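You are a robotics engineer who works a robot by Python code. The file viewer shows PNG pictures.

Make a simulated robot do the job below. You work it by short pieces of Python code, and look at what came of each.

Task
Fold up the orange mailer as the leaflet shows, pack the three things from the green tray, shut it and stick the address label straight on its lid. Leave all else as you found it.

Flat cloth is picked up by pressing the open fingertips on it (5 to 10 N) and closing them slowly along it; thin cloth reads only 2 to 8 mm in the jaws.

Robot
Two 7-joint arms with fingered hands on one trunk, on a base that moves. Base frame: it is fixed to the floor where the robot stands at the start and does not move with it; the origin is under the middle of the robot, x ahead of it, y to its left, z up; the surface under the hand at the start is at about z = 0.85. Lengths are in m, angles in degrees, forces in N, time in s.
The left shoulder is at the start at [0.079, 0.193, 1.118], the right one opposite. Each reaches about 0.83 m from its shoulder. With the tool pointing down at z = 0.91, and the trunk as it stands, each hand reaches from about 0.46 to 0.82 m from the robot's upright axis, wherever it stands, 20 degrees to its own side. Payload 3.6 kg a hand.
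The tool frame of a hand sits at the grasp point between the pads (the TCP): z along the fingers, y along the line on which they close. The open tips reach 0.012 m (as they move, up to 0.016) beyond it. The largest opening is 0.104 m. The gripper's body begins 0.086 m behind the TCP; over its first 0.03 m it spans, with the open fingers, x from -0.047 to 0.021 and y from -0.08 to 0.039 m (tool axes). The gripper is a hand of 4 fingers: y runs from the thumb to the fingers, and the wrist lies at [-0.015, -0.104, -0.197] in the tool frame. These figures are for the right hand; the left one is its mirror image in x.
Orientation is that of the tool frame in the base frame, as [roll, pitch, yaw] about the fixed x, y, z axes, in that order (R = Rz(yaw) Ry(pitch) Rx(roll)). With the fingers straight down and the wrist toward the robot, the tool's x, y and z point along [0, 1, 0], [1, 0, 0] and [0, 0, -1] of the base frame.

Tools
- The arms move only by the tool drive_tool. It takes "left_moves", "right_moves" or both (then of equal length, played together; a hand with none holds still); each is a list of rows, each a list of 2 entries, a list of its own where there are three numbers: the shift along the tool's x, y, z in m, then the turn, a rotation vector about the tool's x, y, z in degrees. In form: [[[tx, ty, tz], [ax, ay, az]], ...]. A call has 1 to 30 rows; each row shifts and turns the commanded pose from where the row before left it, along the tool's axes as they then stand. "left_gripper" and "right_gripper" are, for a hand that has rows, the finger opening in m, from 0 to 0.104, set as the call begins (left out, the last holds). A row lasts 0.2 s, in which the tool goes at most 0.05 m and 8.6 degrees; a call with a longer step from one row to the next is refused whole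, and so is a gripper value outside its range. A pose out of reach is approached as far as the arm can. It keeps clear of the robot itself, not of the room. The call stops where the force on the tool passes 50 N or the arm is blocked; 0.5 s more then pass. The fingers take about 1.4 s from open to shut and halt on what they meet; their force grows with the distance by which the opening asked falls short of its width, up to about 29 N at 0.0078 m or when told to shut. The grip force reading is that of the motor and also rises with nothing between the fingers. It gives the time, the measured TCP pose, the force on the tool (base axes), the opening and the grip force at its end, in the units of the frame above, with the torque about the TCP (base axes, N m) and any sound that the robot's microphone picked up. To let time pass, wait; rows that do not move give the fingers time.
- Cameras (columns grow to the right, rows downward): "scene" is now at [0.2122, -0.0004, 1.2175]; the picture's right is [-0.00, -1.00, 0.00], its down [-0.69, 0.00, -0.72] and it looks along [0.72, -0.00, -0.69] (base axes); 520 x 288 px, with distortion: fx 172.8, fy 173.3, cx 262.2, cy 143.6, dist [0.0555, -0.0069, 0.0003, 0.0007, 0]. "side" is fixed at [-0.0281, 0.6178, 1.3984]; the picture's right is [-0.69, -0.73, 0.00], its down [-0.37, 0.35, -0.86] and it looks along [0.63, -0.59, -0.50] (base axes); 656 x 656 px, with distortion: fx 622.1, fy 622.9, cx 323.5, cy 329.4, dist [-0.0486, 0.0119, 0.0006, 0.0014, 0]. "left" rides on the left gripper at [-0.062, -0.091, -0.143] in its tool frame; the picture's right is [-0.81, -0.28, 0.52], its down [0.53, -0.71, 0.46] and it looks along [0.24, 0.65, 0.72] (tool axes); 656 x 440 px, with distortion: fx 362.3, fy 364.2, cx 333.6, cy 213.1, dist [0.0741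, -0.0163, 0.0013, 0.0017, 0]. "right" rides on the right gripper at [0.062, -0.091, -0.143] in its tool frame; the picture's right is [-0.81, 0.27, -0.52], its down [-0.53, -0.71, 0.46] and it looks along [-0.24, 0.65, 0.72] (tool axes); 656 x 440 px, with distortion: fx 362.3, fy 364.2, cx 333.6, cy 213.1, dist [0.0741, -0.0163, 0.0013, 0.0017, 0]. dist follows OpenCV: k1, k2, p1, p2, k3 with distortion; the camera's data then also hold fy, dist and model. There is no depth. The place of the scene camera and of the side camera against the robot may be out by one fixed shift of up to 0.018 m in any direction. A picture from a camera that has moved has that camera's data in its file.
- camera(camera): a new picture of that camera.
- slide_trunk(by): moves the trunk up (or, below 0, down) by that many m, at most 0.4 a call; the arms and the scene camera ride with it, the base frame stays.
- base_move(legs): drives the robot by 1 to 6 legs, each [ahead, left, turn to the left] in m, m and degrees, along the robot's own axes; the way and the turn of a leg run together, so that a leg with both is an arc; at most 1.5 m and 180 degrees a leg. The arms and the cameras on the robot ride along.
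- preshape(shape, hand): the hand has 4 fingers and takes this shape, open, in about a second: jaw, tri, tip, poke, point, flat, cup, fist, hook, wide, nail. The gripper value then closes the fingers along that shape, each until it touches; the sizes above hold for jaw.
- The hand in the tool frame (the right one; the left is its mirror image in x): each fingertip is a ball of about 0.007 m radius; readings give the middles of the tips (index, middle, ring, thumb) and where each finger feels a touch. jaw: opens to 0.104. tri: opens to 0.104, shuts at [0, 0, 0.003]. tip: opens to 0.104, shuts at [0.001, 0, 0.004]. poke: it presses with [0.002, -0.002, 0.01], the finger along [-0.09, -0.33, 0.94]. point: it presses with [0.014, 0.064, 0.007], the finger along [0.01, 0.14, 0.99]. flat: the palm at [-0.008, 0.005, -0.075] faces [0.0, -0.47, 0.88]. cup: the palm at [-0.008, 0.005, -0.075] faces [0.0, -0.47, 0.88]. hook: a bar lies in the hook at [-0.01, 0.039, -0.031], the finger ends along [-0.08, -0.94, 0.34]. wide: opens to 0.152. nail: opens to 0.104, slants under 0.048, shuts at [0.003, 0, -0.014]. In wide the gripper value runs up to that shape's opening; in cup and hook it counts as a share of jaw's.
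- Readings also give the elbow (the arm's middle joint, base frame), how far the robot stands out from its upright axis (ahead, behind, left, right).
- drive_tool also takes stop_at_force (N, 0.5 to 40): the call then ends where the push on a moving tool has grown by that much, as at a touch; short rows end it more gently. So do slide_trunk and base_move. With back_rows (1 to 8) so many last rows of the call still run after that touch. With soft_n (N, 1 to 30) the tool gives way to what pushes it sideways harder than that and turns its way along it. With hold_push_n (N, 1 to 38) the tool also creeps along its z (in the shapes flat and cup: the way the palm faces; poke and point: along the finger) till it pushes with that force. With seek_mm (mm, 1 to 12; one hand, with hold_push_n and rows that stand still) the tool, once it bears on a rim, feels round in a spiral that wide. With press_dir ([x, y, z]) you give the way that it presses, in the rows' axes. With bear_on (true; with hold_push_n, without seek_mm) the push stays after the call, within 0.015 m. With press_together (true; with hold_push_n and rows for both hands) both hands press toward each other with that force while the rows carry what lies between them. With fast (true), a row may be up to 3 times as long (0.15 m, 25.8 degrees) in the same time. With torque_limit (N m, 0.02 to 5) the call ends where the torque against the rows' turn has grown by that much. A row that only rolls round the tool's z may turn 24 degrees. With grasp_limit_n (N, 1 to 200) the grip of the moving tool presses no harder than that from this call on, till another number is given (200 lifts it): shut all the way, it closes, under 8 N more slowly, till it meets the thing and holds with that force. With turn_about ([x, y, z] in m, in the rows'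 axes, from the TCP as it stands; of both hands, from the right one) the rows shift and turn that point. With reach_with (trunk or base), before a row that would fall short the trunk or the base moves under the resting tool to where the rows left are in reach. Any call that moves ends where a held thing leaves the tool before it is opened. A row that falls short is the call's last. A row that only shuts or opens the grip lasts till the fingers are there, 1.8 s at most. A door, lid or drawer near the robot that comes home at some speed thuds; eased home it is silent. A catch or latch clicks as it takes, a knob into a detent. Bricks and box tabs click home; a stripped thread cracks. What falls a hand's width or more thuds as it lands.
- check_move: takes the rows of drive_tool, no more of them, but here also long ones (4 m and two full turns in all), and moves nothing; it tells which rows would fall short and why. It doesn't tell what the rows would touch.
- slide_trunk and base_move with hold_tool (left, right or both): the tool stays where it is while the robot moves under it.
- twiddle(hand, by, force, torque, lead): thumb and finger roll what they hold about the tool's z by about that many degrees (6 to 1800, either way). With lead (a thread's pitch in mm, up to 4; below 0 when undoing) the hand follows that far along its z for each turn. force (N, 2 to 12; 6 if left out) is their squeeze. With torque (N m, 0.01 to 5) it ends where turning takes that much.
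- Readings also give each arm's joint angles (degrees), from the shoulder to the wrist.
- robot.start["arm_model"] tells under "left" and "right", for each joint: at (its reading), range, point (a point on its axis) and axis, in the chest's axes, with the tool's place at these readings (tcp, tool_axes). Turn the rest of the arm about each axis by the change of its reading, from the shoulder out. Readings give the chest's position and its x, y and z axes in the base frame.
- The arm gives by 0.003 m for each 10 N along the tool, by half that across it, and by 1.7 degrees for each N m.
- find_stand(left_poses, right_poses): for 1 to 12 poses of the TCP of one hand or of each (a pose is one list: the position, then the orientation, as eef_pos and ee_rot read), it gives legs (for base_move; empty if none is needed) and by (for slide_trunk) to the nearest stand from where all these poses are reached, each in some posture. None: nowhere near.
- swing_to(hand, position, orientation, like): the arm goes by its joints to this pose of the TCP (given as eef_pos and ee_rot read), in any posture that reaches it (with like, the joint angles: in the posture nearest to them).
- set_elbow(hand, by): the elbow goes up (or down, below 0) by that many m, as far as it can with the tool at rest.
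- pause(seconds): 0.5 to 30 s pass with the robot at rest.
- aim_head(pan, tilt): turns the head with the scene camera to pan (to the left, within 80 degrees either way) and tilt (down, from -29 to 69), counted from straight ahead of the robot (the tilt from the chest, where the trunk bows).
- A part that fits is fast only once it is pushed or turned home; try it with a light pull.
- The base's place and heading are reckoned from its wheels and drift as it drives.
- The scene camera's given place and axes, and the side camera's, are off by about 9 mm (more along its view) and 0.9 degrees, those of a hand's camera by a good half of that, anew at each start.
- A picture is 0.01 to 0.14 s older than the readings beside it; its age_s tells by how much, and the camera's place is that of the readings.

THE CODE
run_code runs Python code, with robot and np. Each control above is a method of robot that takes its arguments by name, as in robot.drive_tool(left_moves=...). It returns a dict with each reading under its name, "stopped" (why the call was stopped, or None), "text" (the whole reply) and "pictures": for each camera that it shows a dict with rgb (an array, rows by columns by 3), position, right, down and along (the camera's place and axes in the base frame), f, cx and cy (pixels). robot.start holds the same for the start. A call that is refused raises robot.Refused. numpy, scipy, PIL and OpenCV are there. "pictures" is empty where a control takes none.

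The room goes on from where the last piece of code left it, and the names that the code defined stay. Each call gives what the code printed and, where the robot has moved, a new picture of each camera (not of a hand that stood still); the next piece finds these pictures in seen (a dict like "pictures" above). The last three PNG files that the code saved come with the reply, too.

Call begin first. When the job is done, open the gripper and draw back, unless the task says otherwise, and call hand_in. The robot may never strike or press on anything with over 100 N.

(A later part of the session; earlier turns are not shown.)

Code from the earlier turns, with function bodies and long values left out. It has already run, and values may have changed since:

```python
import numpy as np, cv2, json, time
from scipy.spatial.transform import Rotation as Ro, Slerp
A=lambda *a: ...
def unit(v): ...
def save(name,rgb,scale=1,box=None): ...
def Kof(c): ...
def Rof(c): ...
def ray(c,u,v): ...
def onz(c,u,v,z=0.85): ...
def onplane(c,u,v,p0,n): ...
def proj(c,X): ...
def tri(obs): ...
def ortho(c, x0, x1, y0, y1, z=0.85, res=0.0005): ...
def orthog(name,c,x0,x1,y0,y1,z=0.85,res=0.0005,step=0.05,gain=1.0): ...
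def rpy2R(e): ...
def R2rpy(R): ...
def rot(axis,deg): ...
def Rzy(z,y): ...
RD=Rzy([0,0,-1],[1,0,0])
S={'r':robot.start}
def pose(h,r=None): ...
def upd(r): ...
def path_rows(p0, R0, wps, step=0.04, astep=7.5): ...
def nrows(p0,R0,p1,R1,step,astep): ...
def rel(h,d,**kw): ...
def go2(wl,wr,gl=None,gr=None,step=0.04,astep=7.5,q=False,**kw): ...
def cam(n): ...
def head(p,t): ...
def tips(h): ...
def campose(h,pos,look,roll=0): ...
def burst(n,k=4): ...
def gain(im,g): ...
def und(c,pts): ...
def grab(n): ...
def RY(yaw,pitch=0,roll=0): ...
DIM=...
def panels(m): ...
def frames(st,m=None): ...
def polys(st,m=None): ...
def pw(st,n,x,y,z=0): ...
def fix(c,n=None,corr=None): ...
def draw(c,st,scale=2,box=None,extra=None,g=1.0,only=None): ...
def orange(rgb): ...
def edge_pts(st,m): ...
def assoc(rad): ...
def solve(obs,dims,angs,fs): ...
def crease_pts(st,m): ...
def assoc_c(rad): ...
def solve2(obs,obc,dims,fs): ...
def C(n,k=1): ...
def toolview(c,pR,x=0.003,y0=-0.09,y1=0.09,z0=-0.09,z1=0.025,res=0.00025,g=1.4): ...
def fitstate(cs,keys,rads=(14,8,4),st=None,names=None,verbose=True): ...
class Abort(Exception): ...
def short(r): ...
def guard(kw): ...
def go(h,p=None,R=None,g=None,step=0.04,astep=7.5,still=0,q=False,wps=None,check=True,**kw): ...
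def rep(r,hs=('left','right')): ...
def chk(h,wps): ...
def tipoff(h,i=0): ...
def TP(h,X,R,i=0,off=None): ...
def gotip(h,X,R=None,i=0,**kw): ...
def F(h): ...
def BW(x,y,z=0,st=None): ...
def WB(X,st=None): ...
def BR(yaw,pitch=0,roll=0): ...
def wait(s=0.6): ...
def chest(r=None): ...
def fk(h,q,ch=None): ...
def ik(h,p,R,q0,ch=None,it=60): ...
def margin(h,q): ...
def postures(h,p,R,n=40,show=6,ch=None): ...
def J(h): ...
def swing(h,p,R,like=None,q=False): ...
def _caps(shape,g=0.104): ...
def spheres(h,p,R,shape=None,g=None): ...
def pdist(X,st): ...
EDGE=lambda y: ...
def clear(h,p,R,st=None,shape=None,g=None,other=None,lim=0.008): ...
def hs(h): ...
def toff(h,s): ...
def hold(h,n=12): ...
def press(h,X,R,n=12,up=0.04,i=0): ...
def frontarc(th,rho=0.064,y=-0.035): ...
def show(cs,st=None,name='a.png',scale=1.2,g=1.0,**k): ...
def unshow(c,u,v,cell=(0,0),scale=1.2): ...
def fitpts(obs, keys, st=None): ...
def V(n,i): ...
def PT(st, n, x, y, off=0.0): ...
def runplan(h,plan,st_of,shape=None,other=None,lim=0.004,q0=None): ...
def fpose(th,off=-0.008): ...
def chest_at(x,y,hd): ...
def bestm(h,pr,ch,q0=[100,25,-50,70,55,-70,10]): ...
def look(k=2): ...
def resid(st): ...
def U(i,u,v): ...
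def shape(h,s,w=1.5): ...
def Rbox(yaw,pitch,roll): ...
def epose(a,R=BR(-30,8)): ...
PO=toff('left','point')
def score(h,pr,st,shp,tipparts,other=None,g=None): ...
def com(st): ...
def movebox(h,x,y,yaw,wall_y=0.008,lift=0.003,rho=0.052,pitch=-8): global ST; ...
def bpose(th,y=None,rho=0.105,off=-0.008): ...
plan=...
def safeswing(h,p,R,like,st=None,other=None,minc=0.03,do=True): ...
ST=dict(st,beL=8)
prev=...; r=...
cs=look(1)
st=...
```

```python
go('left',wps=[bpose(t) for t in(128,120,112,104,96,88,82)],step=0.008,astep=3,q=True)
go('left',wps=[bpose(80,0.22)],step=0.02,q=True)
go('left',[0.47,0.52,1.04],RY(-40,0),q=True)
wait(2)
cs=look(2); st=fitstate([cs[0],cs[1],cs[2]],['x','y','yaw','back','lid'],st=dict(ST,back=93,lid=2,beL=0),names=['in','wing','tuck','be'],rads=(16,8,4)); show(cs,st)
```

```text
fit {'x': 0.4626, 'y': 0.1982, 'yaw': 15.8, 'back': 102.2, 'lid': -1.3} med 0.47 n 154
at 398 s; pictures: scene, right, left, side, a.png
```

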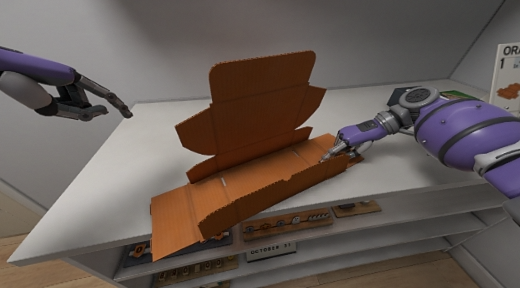

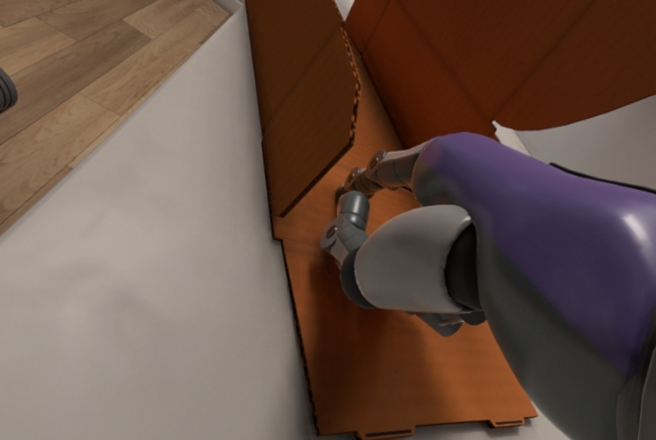

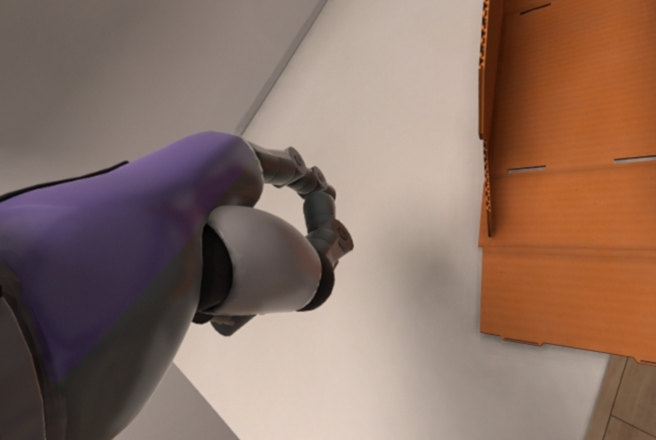

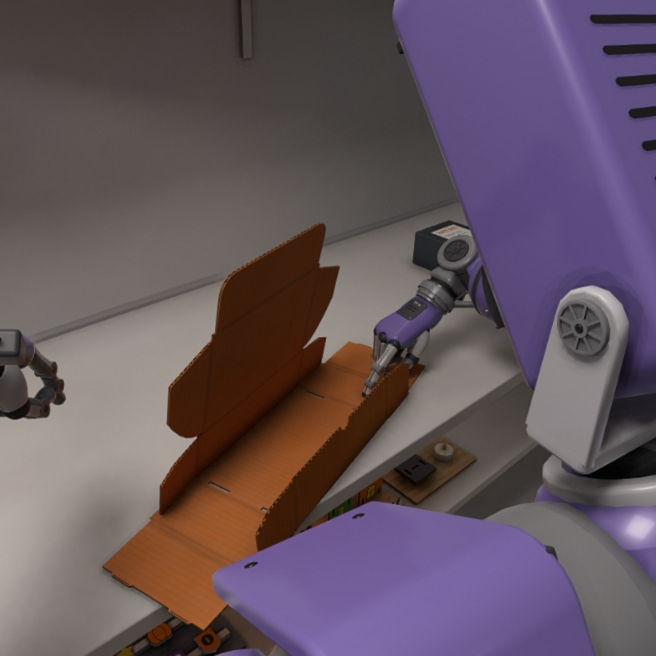

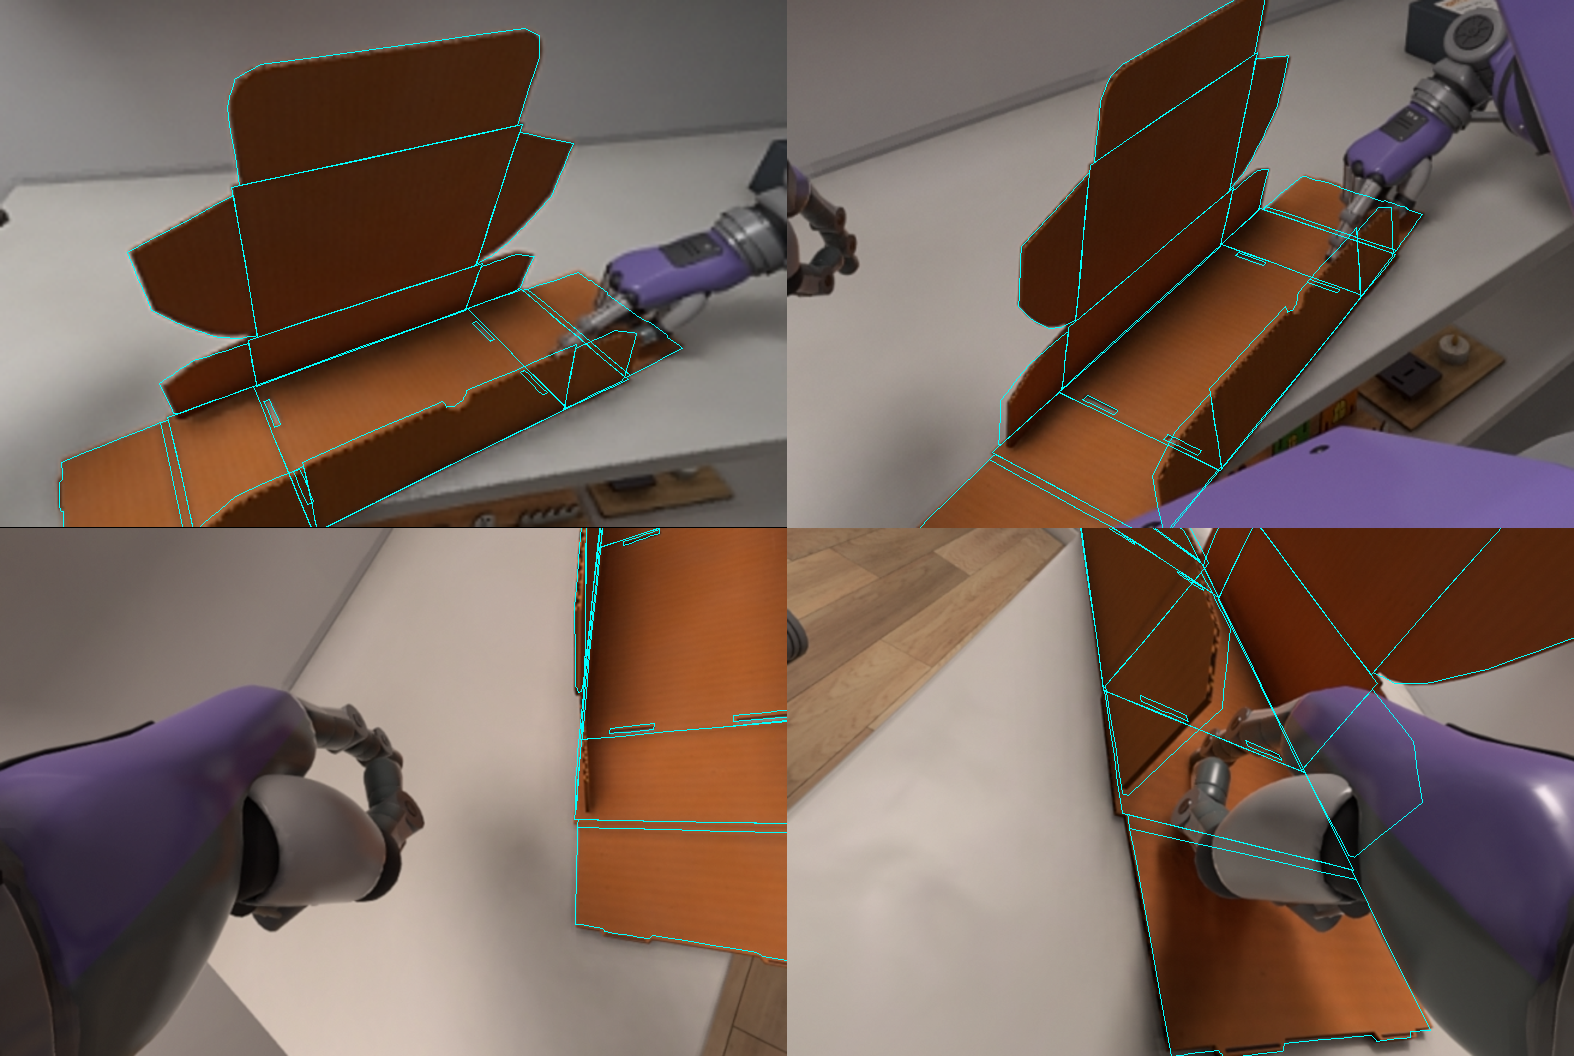

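```python
ST=dict(st,beL=5); oth=hs('right')
def binner(th): return TP('left',PT(dict(ST,back=th),'back',DIM['d']+0.06,0.09,0.0085),BR(-50,15))
def finner(th): return TP('left',PT(dict(ST,front=th),'front',-DIM['d']-0.06,0.14,0.0085),BR(-112,12))
def finner(th): return TP('left',PT(dict(ST,front=th),'front',-DIM['d']-0.063,0.10,0.0085),BR(-105,12))
runplan('left',[(t,binner(t)) for t in(118,102,82)],lambda t:dict(ST,back=min(t,102)),other=oth)
runplan('left',[(t,finner(t)) for t in(115,97,82)],lambda t:dict(ST,front=min(t,97),back=90),other=oth)
p,R=binner(118)
go('left',wps=[(p+A(-0.04,0.08,0.06),R),(p,R)],q=True)
r=go('left',wps=[binner(t) for t in(105,95,84)],step=0.005,still=3,q=True); print(r['left_mean force'],r.get('left_touch'))
go('left',wps=[(p,R),(p+A(-0.04,0.08,0.06),R)],step=0.015,q=True)
cs=look(2); st=fitstate([cs[0],cs[1]],['back','lid'],st=dict(ST,back=90),names=['wing','tuck','be'],rads=(12,6,3)); show(cs,st)
```

```text
118 m6  [0.24 0.7  0.95] ['wingL/palm -0', 'wingL/ring 3']
102 m8  [0.24 0.7  0.96] ['back/index 1', 'back/itip -0', 'lid/index 2', 'lid/itip 3', 'wingL/mid -2', 'wingL/palm -16', 'wingL/ring -8']
82 m12  [0.25 0.7  0.96] ['back/index 4', 'back/itip -1']
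115 m26  [0.25 0.7  0.96] []
97 m21  [0.25 0.7  0.97] ['front/index 1', 'front/itip 0']
82 m18  [0.24 0.71 0.97] ['front/index 4', 'front/itip -0']
Traceback (most recent call last):
  File "code68", line 9, in <module>
    go('left',wps=[(p+A(-0.04,0.08,0.06),R),(p,R)],q=True)
    ~~^^^^^^^^^^^^^^^^^^^^^^^^^^^^^^^^^^^^^^^^^^^^^^^^^^^^
Abort: left hand would fall short: row 4 (row 4: joint 4 at its end (1 is at the shoulder); short by 0.029 m and 3.0 degrees; another posture of the arm reaches the last pose; with reach_with the robot looks for a place from which the rows are in reach)
at 398 s; pictures: scene, side
```

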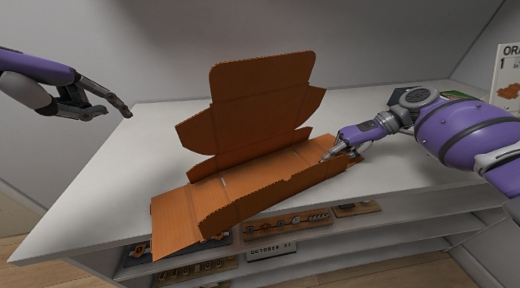

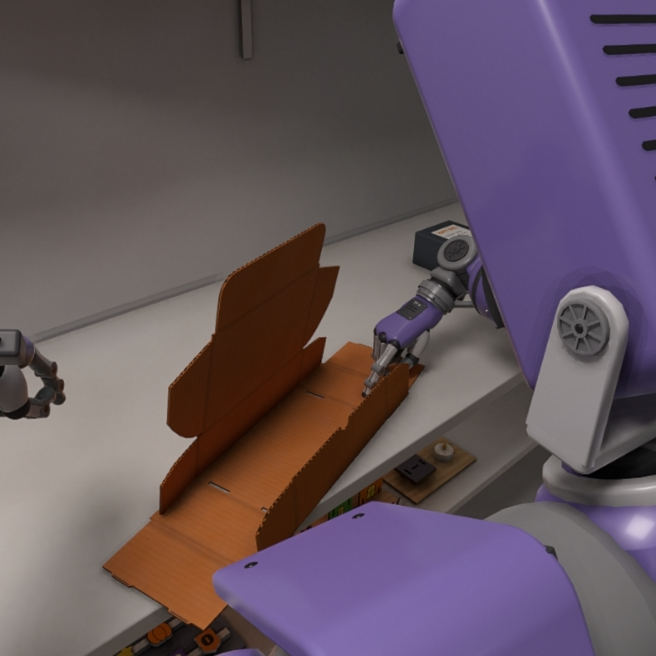

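```python
lib8 = r'''
def Rbox(yaw,pitch,roll=0): return rot(rot([0,0,1],ST['yaw'])@A(0,-1,0),roll)@BR(yaw,pitch)
def Rhand(yaw,pitch,bank=0):
    # bank: about the hand's own horizontal forward direction
    return rot([0,0,1],yaw+ST['yaw'])@rot([1,0,0],bank)@rot([0,1,0],-pitch)@RD
def batch_clear(h,Ps,Rs,st,shp,g,off,other):
    X0,r,nm=spheres(h,np.zeros(3),np.eye(3),shp,g); X=Ps[:,None]+np.einsum('nij,kj->nki',Rs,X0); sh=X.shape[:2]; Xf=X.reshape(-1,3)
    d=np.hypot(np.maximum(EDGE(Xf[:,1])-Xf[:,0],0),np.maximum(Xf[:,2]-0.85,0))
    if st is not None: d=np.minimum(d,np.min([v for v in pdist(Xf,st).values()],0))
    if other is not None:
        for Y,q in zip(other[0][::3],other[1][::3]): d=np.minimum(d,np.linalg.norm(Xf-Y,axis=1)-q-0.015)
    d=d.reshape(sh)-r; dt=np.linalg.norm(X0-off,axis=1)
    allow=np.clip((0.035-dt)/0.035,0,1)*0.012   # parts close to the tip may be close to the work
    return (d+allow).min(1)
def autoplan(h,pts,sts,shp='point',g=None,off=None,other=None,yaws=None,pitches=(-10,0,10,20,30,40),banks=(-30,-15,0,15,30),good=0.012,smooth=1.0,R0=None):
    off=toff(h,shp) if off is None else off; sg=1 if h=='right' else -1
    yaws=yaws if yaws is not None else [sg*y for y in range(-15,126,10)]
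    G=[(y,p,b) for y in yaws for p in pitches for b in banks]; Rs=np.array([Rhand(*x) for x in G])
    ang=np.degrees(np.arccos(np.clip((np.einsum('aij,bij->ab',Rs,Rs)-1)/2,-1,1)))
    sh=fk(h,J(h))[2][1]; wo=A(-0.015*sg,-0.104,-0.197); ax=A(0,0.6,0.8); Cs=[];CL=[]
    for X,st in zip(pts,sts):
        Ps=A(X)-Rs@off; cl=batch_clear(h,Ps,Rs,st,shp,g,off,other); W=Ps+Rs@wo; dw=np.linalg.norm(W-sh,axis=1)
        bend=np.degrees(np.arccos(np.clip(((W-sh)*(Rs@ax)).sum(1)/dw,-1,1)))
        c=(np.maximum(good-cl,0)*1000)**2+(np.maximum(dw-0.575,0)*1000)**2*0.5+(np.maximum(0.26-dw,0)*1000)**2*0.5+np.maximum(bend-95,0)**2*0.3-np.minimum(cl,0.03)*100
        Cs.append(c); CL.append(cl)
    acc=Cs[0].copy(); back=[]
    if R0 is not None: acc+=smooth*0.03*np.degrees(np.arccos(np.clip((np.einsum('aij,ij->a',Rs,R0)-1)/2,-1,1)))**2
    for c in Cs[1:]:
        M=acc[:,None]+smooth*0.03*ang**2; b=M.argmin(0); acc=M.min(0)+c; back.append(b)
    i=acc.argmin(); idx=[i]
    for b in back[::-1]: i=b[i]; idx.append(i)
    idx=idx[::-1]; plan=[(A(X)-Rs[i]@off,Rs[i]) for X,i in zip(pts,idx)]
    q=J(h); out=[]
    for k,(i,pr) in enumerate(zip(idx,plan)):
        q,e=ik(h,*pr,q); out.append('%s c%d m%d%s'%(G[i],CL[k][i]*1000,margin(h,q),' FAIL' if e>1e-3 else ''))
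    print(' | '.join(out)); return plan,min(CL[k][i] for k,i in enumerate(idx))
def tipline(h,plan,off,n=3):
    # denser waypoints that keep the tip on straight lines while the hand turns
    out=[plan[0]]
    for (p0,R0),(p1,R1) in zip(plan[:-1],plan[1:]):
        rv=Ro.from_matrix(R0.T@R1).as_rotvec(); t0=p0+R0@off; t1=p1+R1@off
        for s in np.linspace(0,1,n+1)[1:]: R=R0@Ro.from_rotvec(rv*s).as_matrix(); out.append((t0+(t1-t0)*s-R@off,R))
    return out
def pathclear(h,wps,st=None,other=None,shp=None,g=None):
    p0,R0=pose(h); Ps=[];Rs=[]
    for p1,R1 in wps:
        rv=Ro.from_matrix(R0.T@R1).as_rotvec()
        for s in np.linspace(0,1,8)[1:]: Ps.append(p0+(p1-p0)*s); Rs.append(R0@Ro.from_rotvec(rv*s).as_matrix())
        p0,R0=p1,R1
    return batch_clear(h,np.array(Ps),np.array(Rs),st or ST,shp,g,A(9,9,9),other).min()
def travel(h,wps,minc=0.004,step=0.03,**kw):
    o='left' if h=='right' else 'right'; c=pathclear(h,wps,other=hs(o))
    if c<minc: raise Abort('travel clearance %.3f'%c)
    kw.setdefault('q',True); return go(h,wps=wps,step=step,**kw)
'''
open('lib8.py','w').write(lib8); exec(lib8)
t0=time.time()
def bi(th,y=0.09): return PT(dict(ST,back=th),'back',DIM['d']+0.06,y,0.0085)
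planB,c=autoplan('left',[bi(120,0.2)+A(0,0,0.05),bi(120),bi(102),bi(84)],[ST,ST,ST,dict(ST,back=84)],other=oth)
def fi(th,y=0.10): return PT(dict(ST,front=th),'front',-DIM['d']-0.062,y,0.0085)
s9=dict(ST,back=90)
planF,c=autoplan('left',[fi(120)+A(0,0,0.05),fi(120),fi(97),fi(83)],[s9,s9,s9,dict(s9,front=83)],other=oth,R0=planB[0][1])
print(time.time()-t0)
```

```text
(15, 10, 0) c29 m1 | (15, 10, 0) c15 m4 | (15, 10, 0) c12 m6 | (15, 10, 0) c12 m7
(-25, -10, 0) c42 m1 | (-55, -10, -15) c10 m11 | (-65, -10, -30) c11 m19 | (-65, -10, -30) c12 m16
7.361972808837891
at 398 s; pictures: none, as the robot has not moved
```

```python
planB,c=autoplan('left',[bi(125,0.18)+A(0,0,0.06),bi(122,0.10),bi(102,0.10),bi(84,0.10)],[ST,ST,ST,dict(ST,back=84)],other=oth,yaws=range(-100,-25,10),banks=(-15,0,15,30,45),R0=pose('left')[1])
print(chk('left',planB), pathclear('left',planB[:2],other=oth))
```

```text
(-50, 0, 0) c17 m4 | (-40, 0, 15) c12 m3 | (-30, 10, 15) c11 m2 | (-30, 10, 15) c12 m5
every row is in reach
True 0.0008240316293843045
at 398 s; pictures: scene, side
```

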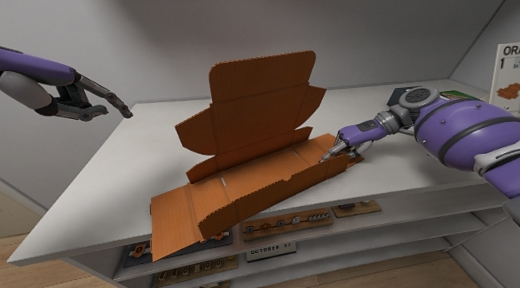

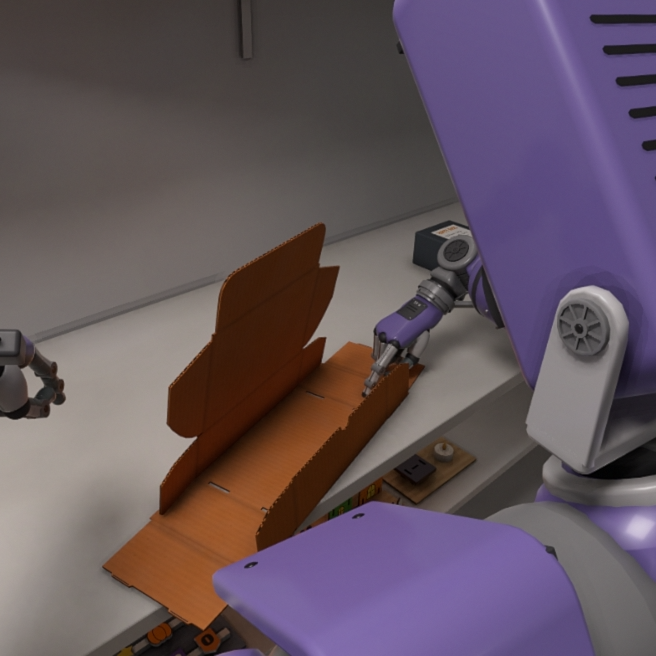

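```python
via=TP('left',BW(0.02,0.27,0.13),Rhand(-60,0,0))
travel('left',[via,planB[0],planB[1]])
r=go('left',wps=tipline('left',planB[1:],PO)[1:],step=0.006,astep=3,still=3,q=True); print(r['left_mean force'],r.get('left_touch'))
go('left',wps=[planB[2],planB[1],planB[0],via],step=0.015,q=True)
cs=look(2); st=fitstate([cs[0],cs[1]],['back','lid'],st=dict(ST,back=90),names=['wing','tuck','be'],rads=(12,6,3)); show(cs,st)
```

```text
Traceback (most recent call last):
  File "code71", line 3, in <module>
    travel('left',[via,planB[0],planB[1]])
    ~~~~~~^^^^^^^^^^^^^^^^^^^^^^^^^^^^^^^^
Abort: travel clearance 0.001
at 398 s; pictures: none, as the robot has not moved
```

```python
for pr in tipline('left',[pose('left'),via,planB[0],planB[1]],PO,4): print(WB(pr[0]+pr[1]@PO).round(3),clear('left',*pr,other=oth))
```

```text
[0.122 0.248 0.187] []
[0.096 0.253 0.172] []
[0.071 0.258 0.157] []
[0.046 0.263 0.143] []
[0.021 0.269 0.128] []
[0.024 0.246 0.122] []
[0.028 0.224 0.116] []
[0.032 0.202 0.11 ] []
[0.036 0.18  0.104] []
[0.036 0.16  0.089] []
[0.037 0.14  0.075] ['wingL/palm 4', 'wingL/ring 3']
[0.037 0.12  0.06 ] ['wingL/palm 4', 'wingL/ring 7']
[0.038 0.1   0.046] []
at 398 s; pictures: none, as the robot has not moved
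```

```python
mid=TP('left',BW(0.022,0.13,0.07),Rhand(-42,0,15))
travel('left',[via,mid,planB[1]],minc=0.0)
r=go('left',wps=tipline('left',planB[1:],PO)[1:],step=0.006,astep=3,still=3,q=True); print(r['left_mean force'],r.get('left_touch'))
go('left',wps=[planB[2],planB[1],mid,via],step=0.015,q=True)
cs=look(2); st=fitstate([cs[0],cs[1]],['back','lid'],st=dict(ST,back=90),names=['wing','tuck','be'],rads=(12,6,3)); show(cs,st)
```

```text
Traceback (most recent call last):
  File "code73", line 3, in <module>
    travel('left',[via,mid,planB[1]],minc=0.0)
    ~~~~~~^^^^^^^^^^^^^^^^^^^^^^^^^^^^^^^^^^^^
Abort: left hand would fall short: row 7, 8, 9 (row 7: joint 4 at its end (1 is at the shoulder); short by 0.018 m and 3.0 degrees; another posture of the arm reaches the last pose; with reach_with the robot looks for a place from which the rows are in reach)
at 398 s; pictures: scene, side
```

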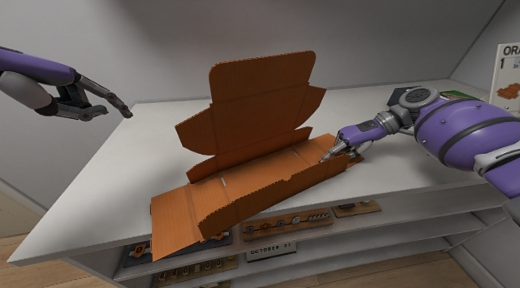

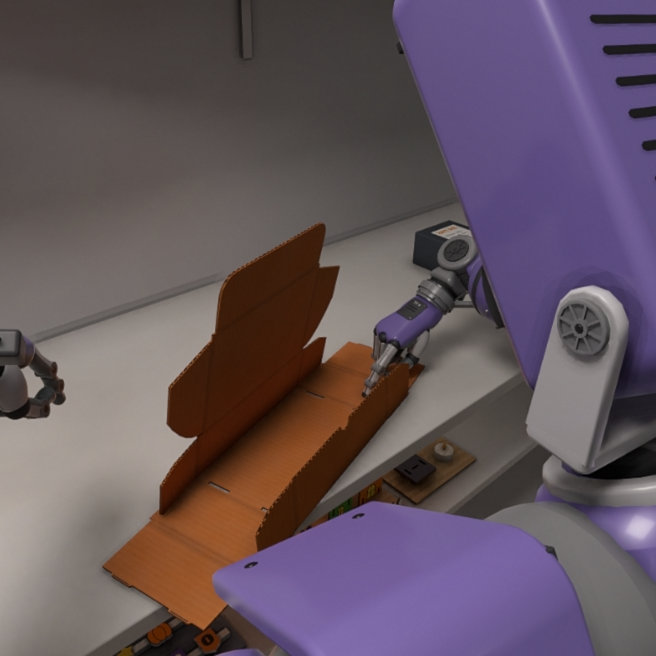

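```python
rel('right',[0,-0.002,0.015],step=0.005,q=True)
travel('right',[TP('right',BW(-0.03,-0.23,0.12),BR(55,5))],minc=0.003)
go('right',[0.40,-0.06,1.06],RY(25,-5),q=True)
go('left',[0.42,0.55,1.06],RY(-30,0),q=True)
shape('right','jaw')
r=upd(robot.base_move(legs=[[0,0,12.4],[-0.005,-0.115,0]])); print(r['robot x, y, heading'])
go('left',[0.42,0.52,1.06],RY(-45,0),q=True)
go('right',[0.43,-0.09,1.06],RY(50,-5),q=True)
head(0,38)
cs=look(2); st=fitstate([cs[0],cs[2],cs[3]],['x','y','yaw','back','lid'],names=['in','wing','tuck','slot'],rads=(16,8,4)); show(cs,st)
```

```text
[-0.0609, 0.2094, 0.2]
fit {'x': 0.4609, 'y': 0.1875, 'yaw': 15.4, 'back': 98.7, 'lid': -0.4} med 0.27 n 147
at 415 s; pictures: scene, right, left, side, a.png
```

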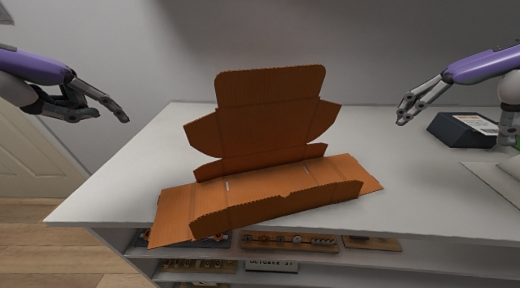

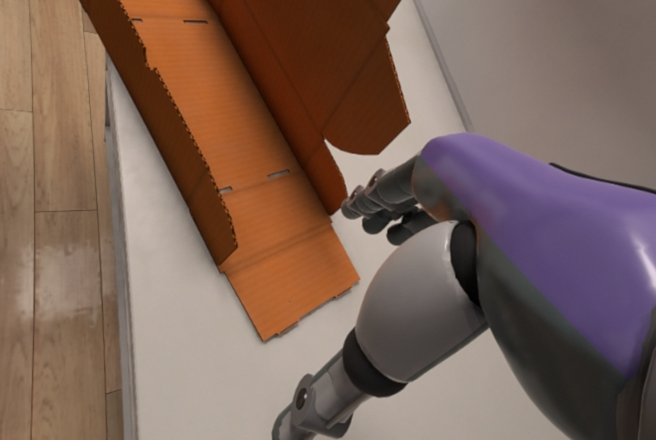

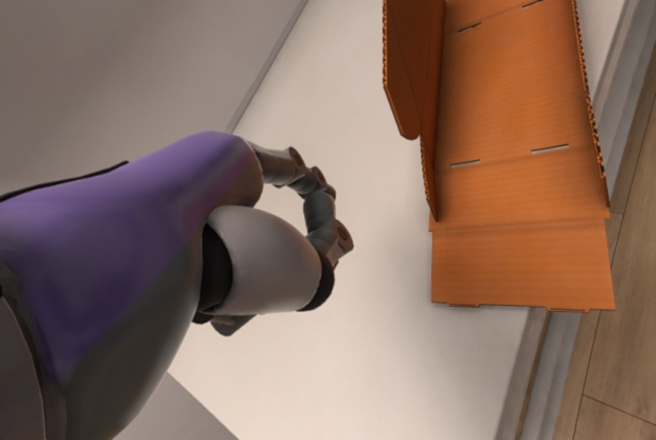

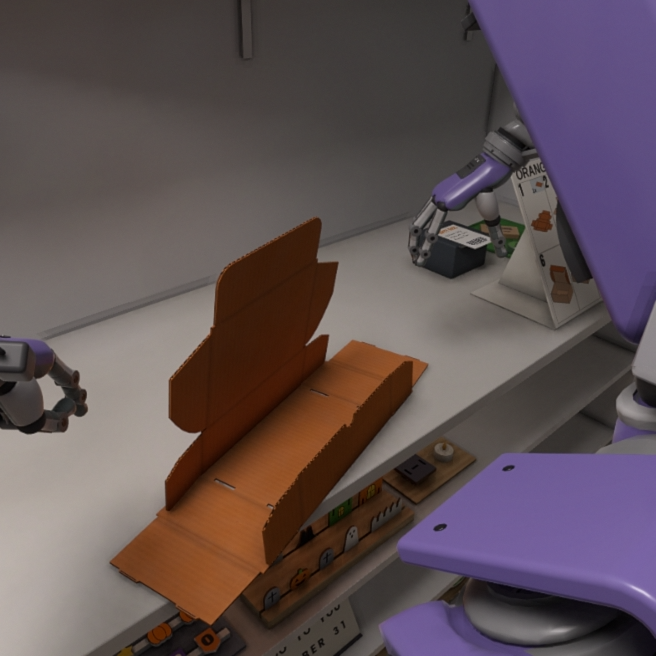

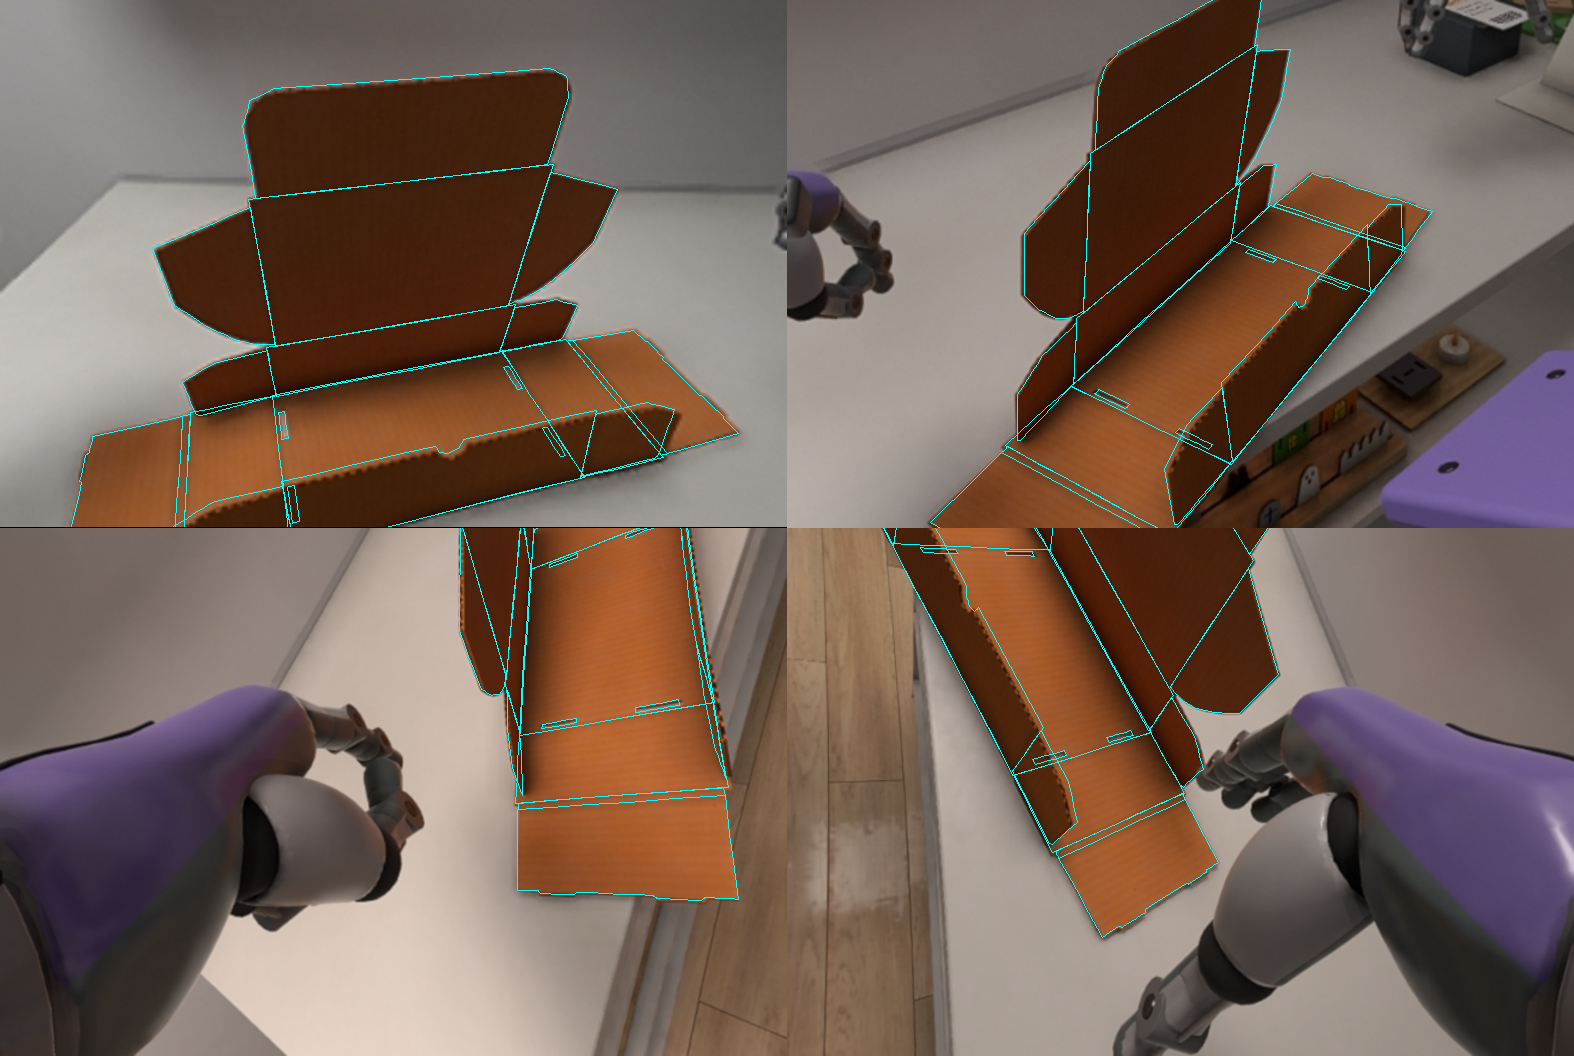

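```python
ST=dict(st,front=96)
shape('left','poke',0); shape('right','point',2.0); print(S['r']['left_fingertips'])
def putdown(h,xy,R,n=10,up=0.13,via=None):
    X=BW(*xy,0.0)
    travel(h,(via or [])+[TP(h,X+A(0,0,up),R),TP(h,X+A(0,0,0.016),R)])
    gotip(h,X+A(0,0,0.002),R,step=0.002,stop_at_force=3,q=True); r=go(h,still=6,hold_push_n=n,bear_on=True,press_dir=(pose(h)[1].T@A(0,0,-1)).tolist(),q=True)
    print('hold',h,F(h),WB(tips(h))[0])
putdown('left',(-0.01,0.07),Rhand(-80,10),10)
oth=hs('left'); POr=toff('right','point')
planB,c=autoplan('right',[bi(130,-0.06)+A(0,0,0.07),bi(122,-0.06),bi(99,-0.06),bi(85,-0.06)],[ST,ST,ST,dict(ST,back=85)],other=oth,R0=pose('right')[1])
planF,c=autoplan('right',[fi(125,-0.09)+A(0,0,0.06),fi(120,-0.09),fi(96,-0.09),fi(85,-0.09)],[s9:=dict(ST,back=90),s9,s9,dict(s9,front=85)],other=oth,R0=planB[0][1],yaws=range(35,126,10))
```

```text
[[-0.0021, -0.0012, 0.0028], [0.0076, -0.0043, -0.0468], [0.0244, -0.0068, -0.0549], [-0.0062, -0.0023, -0.0403]]
Traceback (most recent call last):
  File "code75", line 9, in <module>
    putdown('left',(-0.01,0.07),Rhand(-80,10),10)
    ~~~~~~~^^^^^^^^^^^^^^^^^^^^^^^^^^^^^^^^^^^^^^
  File "code75", line 6, in putdown
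    travel(h,(via or [])+[TP(h,X+A(0,0,up),R),TP(h,X+A(0,0,0.016),R)])
    ~~~~~~^^^^^^^^^^^^^^^^^^^^^^^^^^^^^^^^^^^^^^^^^^^^^^^^^^^^^^^^^^^^
Abort: travel clearance -0.006
at 420 s; pictures: scene, right, left, side
```

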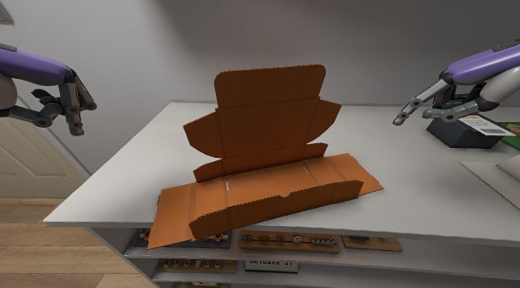

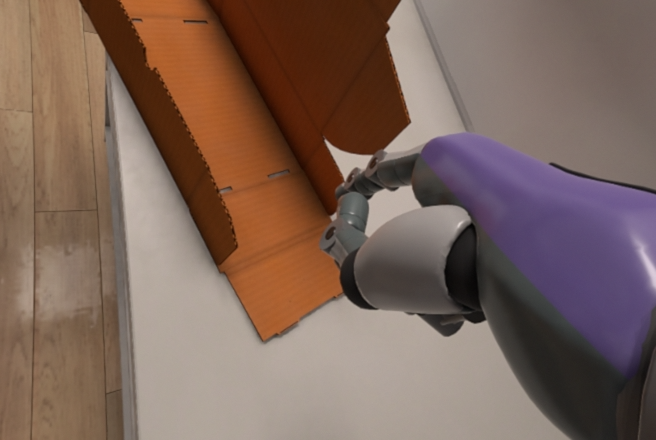

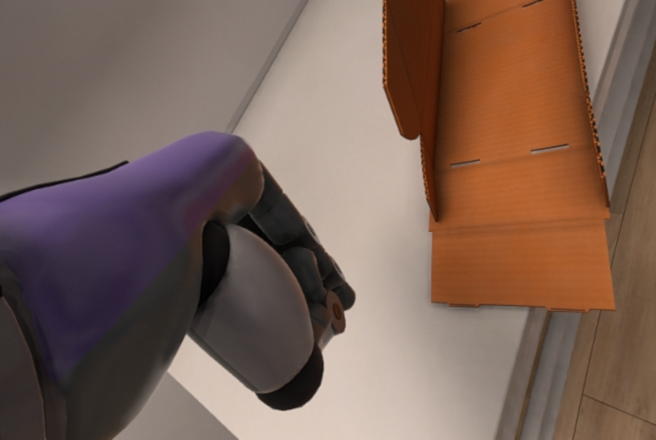

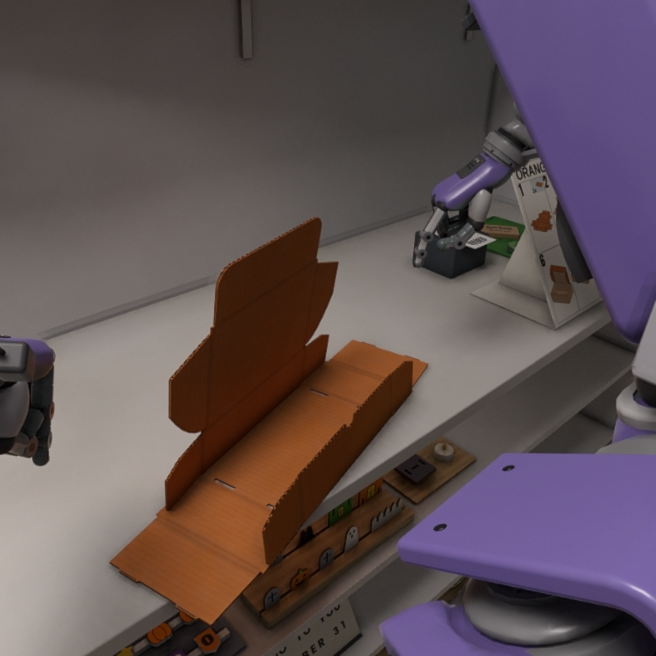

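```python
def putdown(h,xy,R,n=10,via=None,minc=0.003):
    X=BW(*xy,0.0)
    travel(h,[TP(h,BW(*v),R) for v in (via or [])]+[TP(h,X+A(0,0,0.016),R)],minc=minc)
    gotip(h,X+A(0,0,0.002),R,step=0.002,stop_at_force=3,q=True); r=go(h,still=6,hold_push_n=n,bear_on=True,press_dir=(pose(h)[1].T@A(0,0,-1)).tolist(),q=True)
    print('hold',h,F(h),WB(tips(h))[0])
def rep(r,hs=('left','right')):
    if r.get('stopped'): print('t',r.get('time'),'STOP:',r.get('stopped')[:100])
    for h in hs:
        if h+'_eef_pos' in r: print(' ',h,r[h+'_eef_pos'],r[h+'_ee_rot'],'F',r[h+'_wrist_force'],'w',r[h+'_gripper_width'],'g',r[h+'_grip_force'],r.get(h+'_touch',''))
    for k in r:
        if k not in robot.start and k not in('pictures',) and 'joints allow' not in k and not k.startswith('stopped') and not k.endswith(('_touch','pressing with','mean force')): print('  *',k,':',r[k])
putdown('left',(-0.015,0.08),Rhand(-88,12),10,via=[(-0.015,0.27,0.15),(-0.015,0.15,0.05)])
oth=hs('left'); POr=toff('right','point')
planB,c=autoplan('right',[bi(130,-0.06)+A(0,0,0.07),bi(122,-0.06),bi(99,-0.06),bi(85,-0.06)],[ST,ST,ST,dict(ST,back=85)],other=oth,R0=pose('right')[1])
planF,c=autoplan('right',[fi(125,-0.09)+A(0,0,0.06),fi(120,-0.09),fi(96,-0.09),fi(85,-0.09)],[s9:=dict(ST,back=90),s9,s9,dict(s9,front=85)],other=oth,R0=planB[0][1],yaws=range(35,126,10))
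```

```text
t 425.1 STOP: stopped in row 7 (left hand): the force on the tool changed by as much as was asked; the commanded p
  left [0.4286, 0.2615, 0.8635] [167.9, 0.0, 17.1] F [0.4, 1.0, 0.8] w 0.0 g 0.0 [[-0.0051, 0.0039, 0.0113], None, None, None]
hold left [-0.7  0.7 11.4] [-0.014   0.0795  0.0085]
(25, 0, 0) c18 m31 | (25, 0, 0) c21 m32 | (25, 10, 0) c11 m32 | (25, 10, 0) c12 m35
(35, -10, 0) c51 m30 | (55, -10, 15) c9 m25 | (55, -10, 15) c8 m25 | (55, -10, 15) c10 m26
at 427 s; pictures: scene, left, side
```

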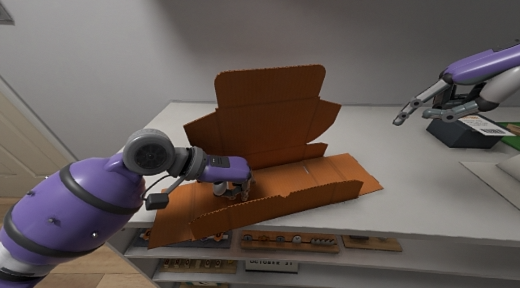

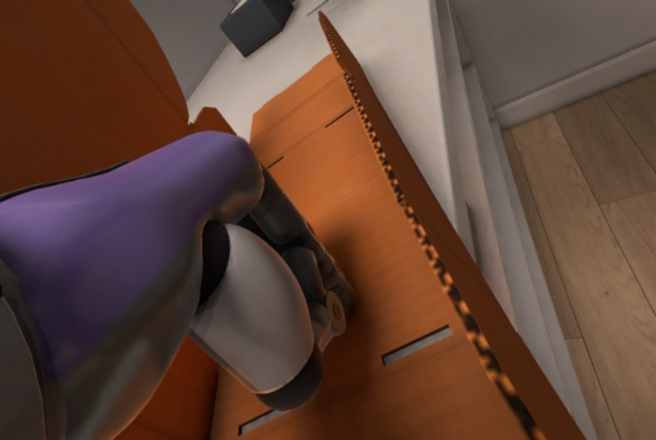

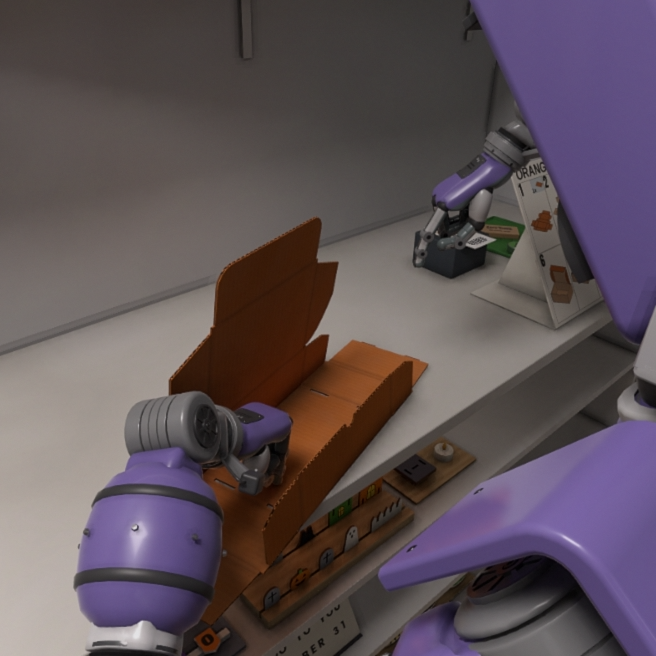

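```python
travel('right',[TP('right',BW(-0.03,-0.14,0.16),Rhand(25,0)),planB[0],planB[1]])
r=go('right',wps=tipline('right',planB[1:],POr)[1:],step=0.006,astep=3,still=3,q=True); print(r['right_mean force'],r.get('right_touch'))
go('right',wps=[planB[2],planB[1],planB[0]],step=0.015,q=True)
ST=dict(ST,back=90)
travel('right',[planF[0],planF[1]])
r=go('right',wps=tipline('right',planF[1:],POr)[1:],step=0.006,astep=3,still=3,q=True); print(r['right_mean force'],r.get('right_touch'))
go('right',wps=[planF[2],planF[1],planF[0]],step=0.015,q=True)
go('right',[0.43,-0.09,1.06],RY(50,-5),q=True)
cs=look(2); st=fitstate([cs[0],cs[1],cs[3]],['x','y','yaw','back','lid'],st=dict(ST,back=90,front=90),names=['wing','tuck','be','in','slot'],rads=(12,6,3)); show(cs,st)
```

```text
[-0.57, -0.37, -0.14] None
[0.38, 0.33, -0.13] [[0.0178, 0.0594, 0.0018], None, None, None]
fit {'x': 0.4606, 'y': 0.1874, 'yaw': 15.5, 'back': 83.0, 'lid': 3.4} med 0.44 n 191
at 443 s; pictures: scene, side, a.png
```

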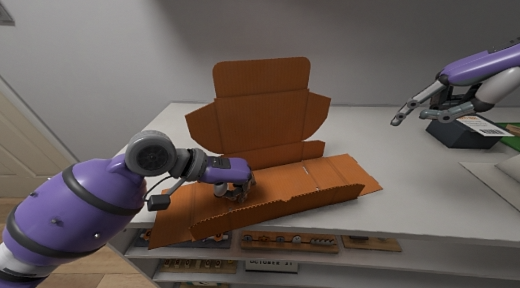

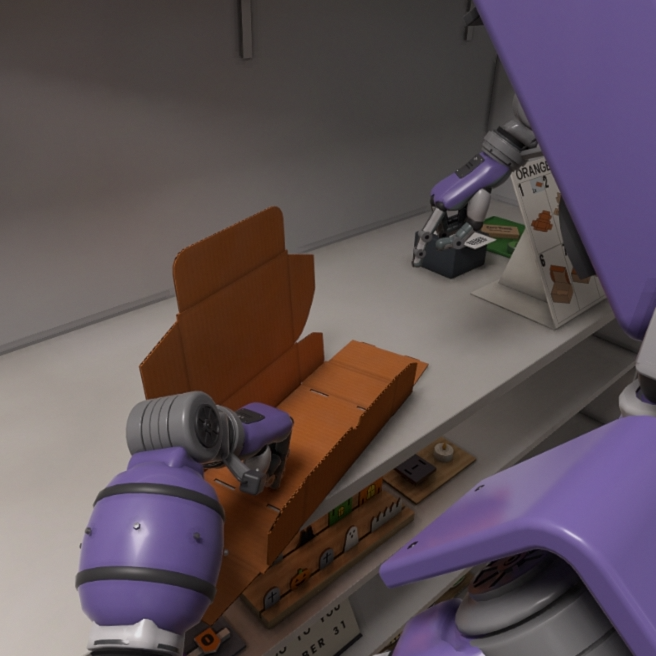

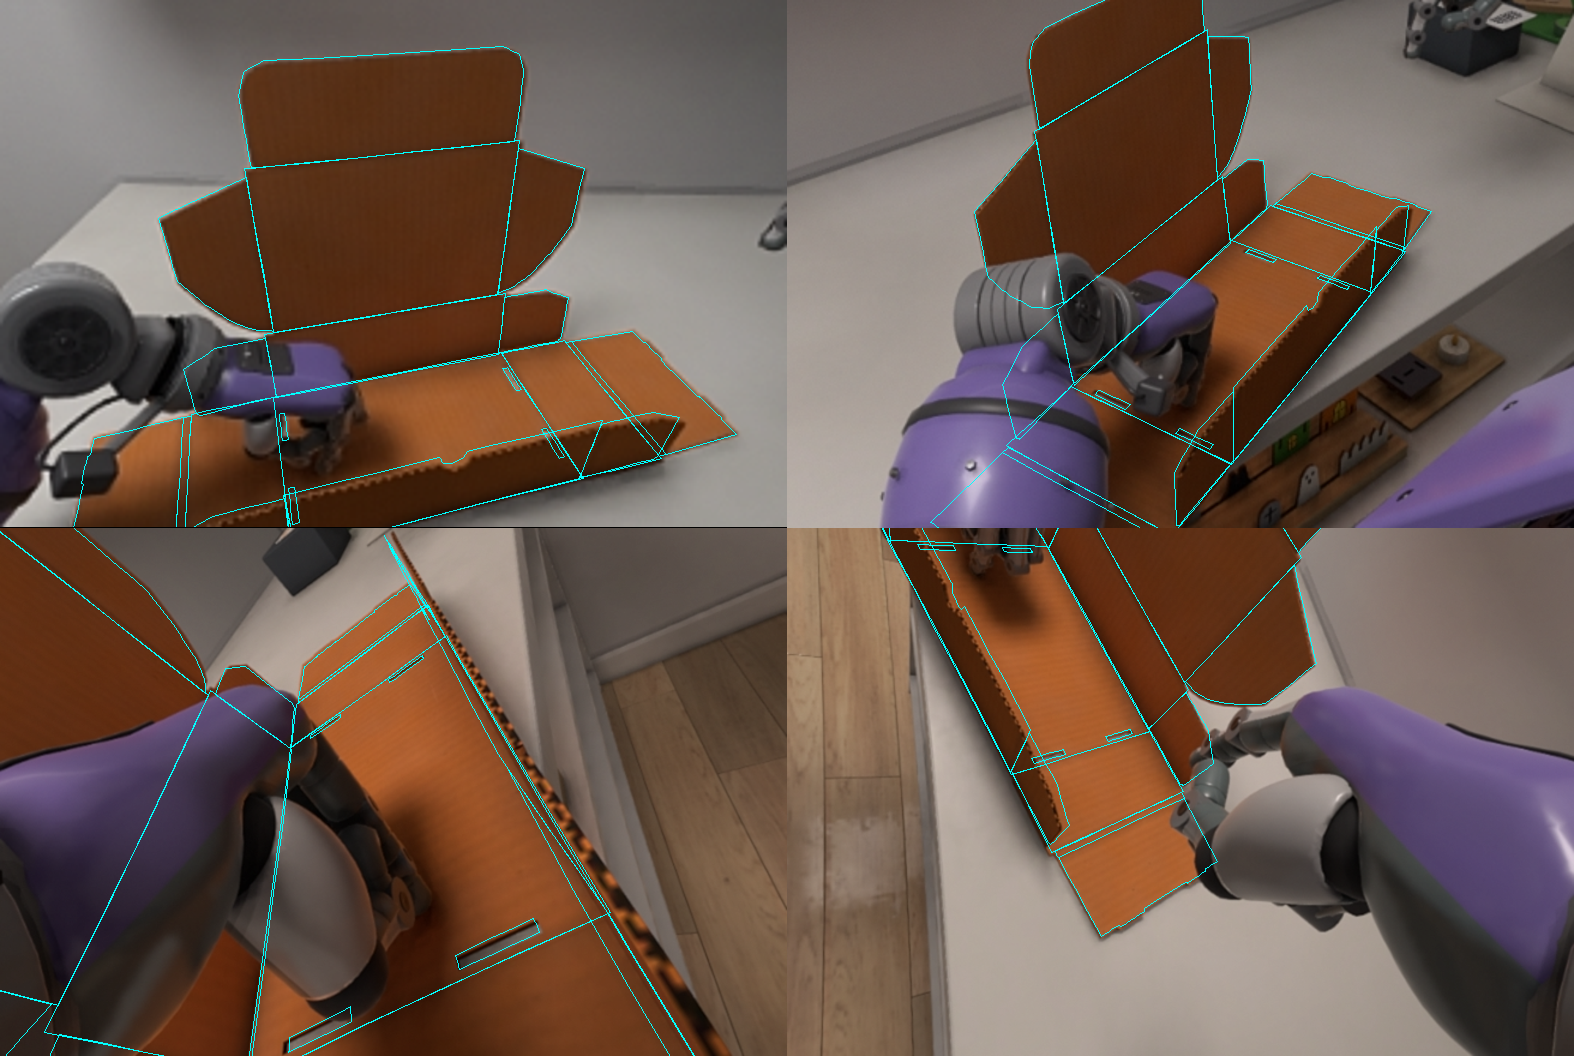

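```python
ST=dict(st,front=85,back=85,lid=1.5)
def ept(n,a,L=0.056,z=0.022,off=-0.009,st=None):
    t=-1 if n[0]=='f' else 1; s=1 if n[2]=='L' else -1
    return PT(dict(st or ST,**{n:a}),n,t*(DIM['d']+z),s*(DIM['wf']+L),off)
def earplan(h,n,amax=126,shp='point',a0=0,**kw):
    al=[a0-16,a0+2]+[a for a in(25,50,75,100) if a0+10<a<amax-8]+[amax]
    pts=[ept(n,al[0],L=0.066)+A(0,0,0.07)]+[ept(n,a) for a in al]; sts=[ST]+[dict(ST,**{n:max(a,a0)}) for a in al]
    o='left' if h=='right' else 'right'
    pl,c=autoplan(h,pts,sts,shp=shp,other=hs(o),**kw); return al,pl,c
alF,plF,c=earplan('right','feR',pitches=(-10,0,10,20))
s_=ST; ST=dict(ST,feR=90)
for shp in('point','poke'): alB,plB,c=earplan('right','beR',shp=shp,pitches=(-10,0,10,20,30),banks=(-15,0,15,30,45))
ST=s_
```

```text
(45, 20, 0) c37 m25 | (45, 20, 0) c23 m24 | (45, 20, 0) c12 m28 | (55, 20, 0) c13 m32 | (55, 20, 0) c13 m35 | (55, 20, 0) c13 m38 | (55, 20, 0) c13 m41 | (65, 20, 0) c13 m40
(25, 20, 30) c29 m51 | (25, 20, 30) c0 m50 | (25, 10, 45) c0 m40 | (25, 10, 45) c7 m43 | (25, 0, 45) c13 m33 | (25, 0, 45) c13 m38 | (35, 10, 45) c11 m41 | (45, 10, 45) c10 m30
(-15, 30, 45) c10 m41 | (-15, 30, 45) c-3 m46 | (15, 30, 45) c3 m22 | (35, 30, 45) c3 m13 | (45, 30, 45) c10 m12 | (45, 30, 45) c13 m11 | (45, 30, 45) c13 m11 | (45, 30, 45) c2 m12
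at 443 s; pictures: none, as the robot has not moved
```

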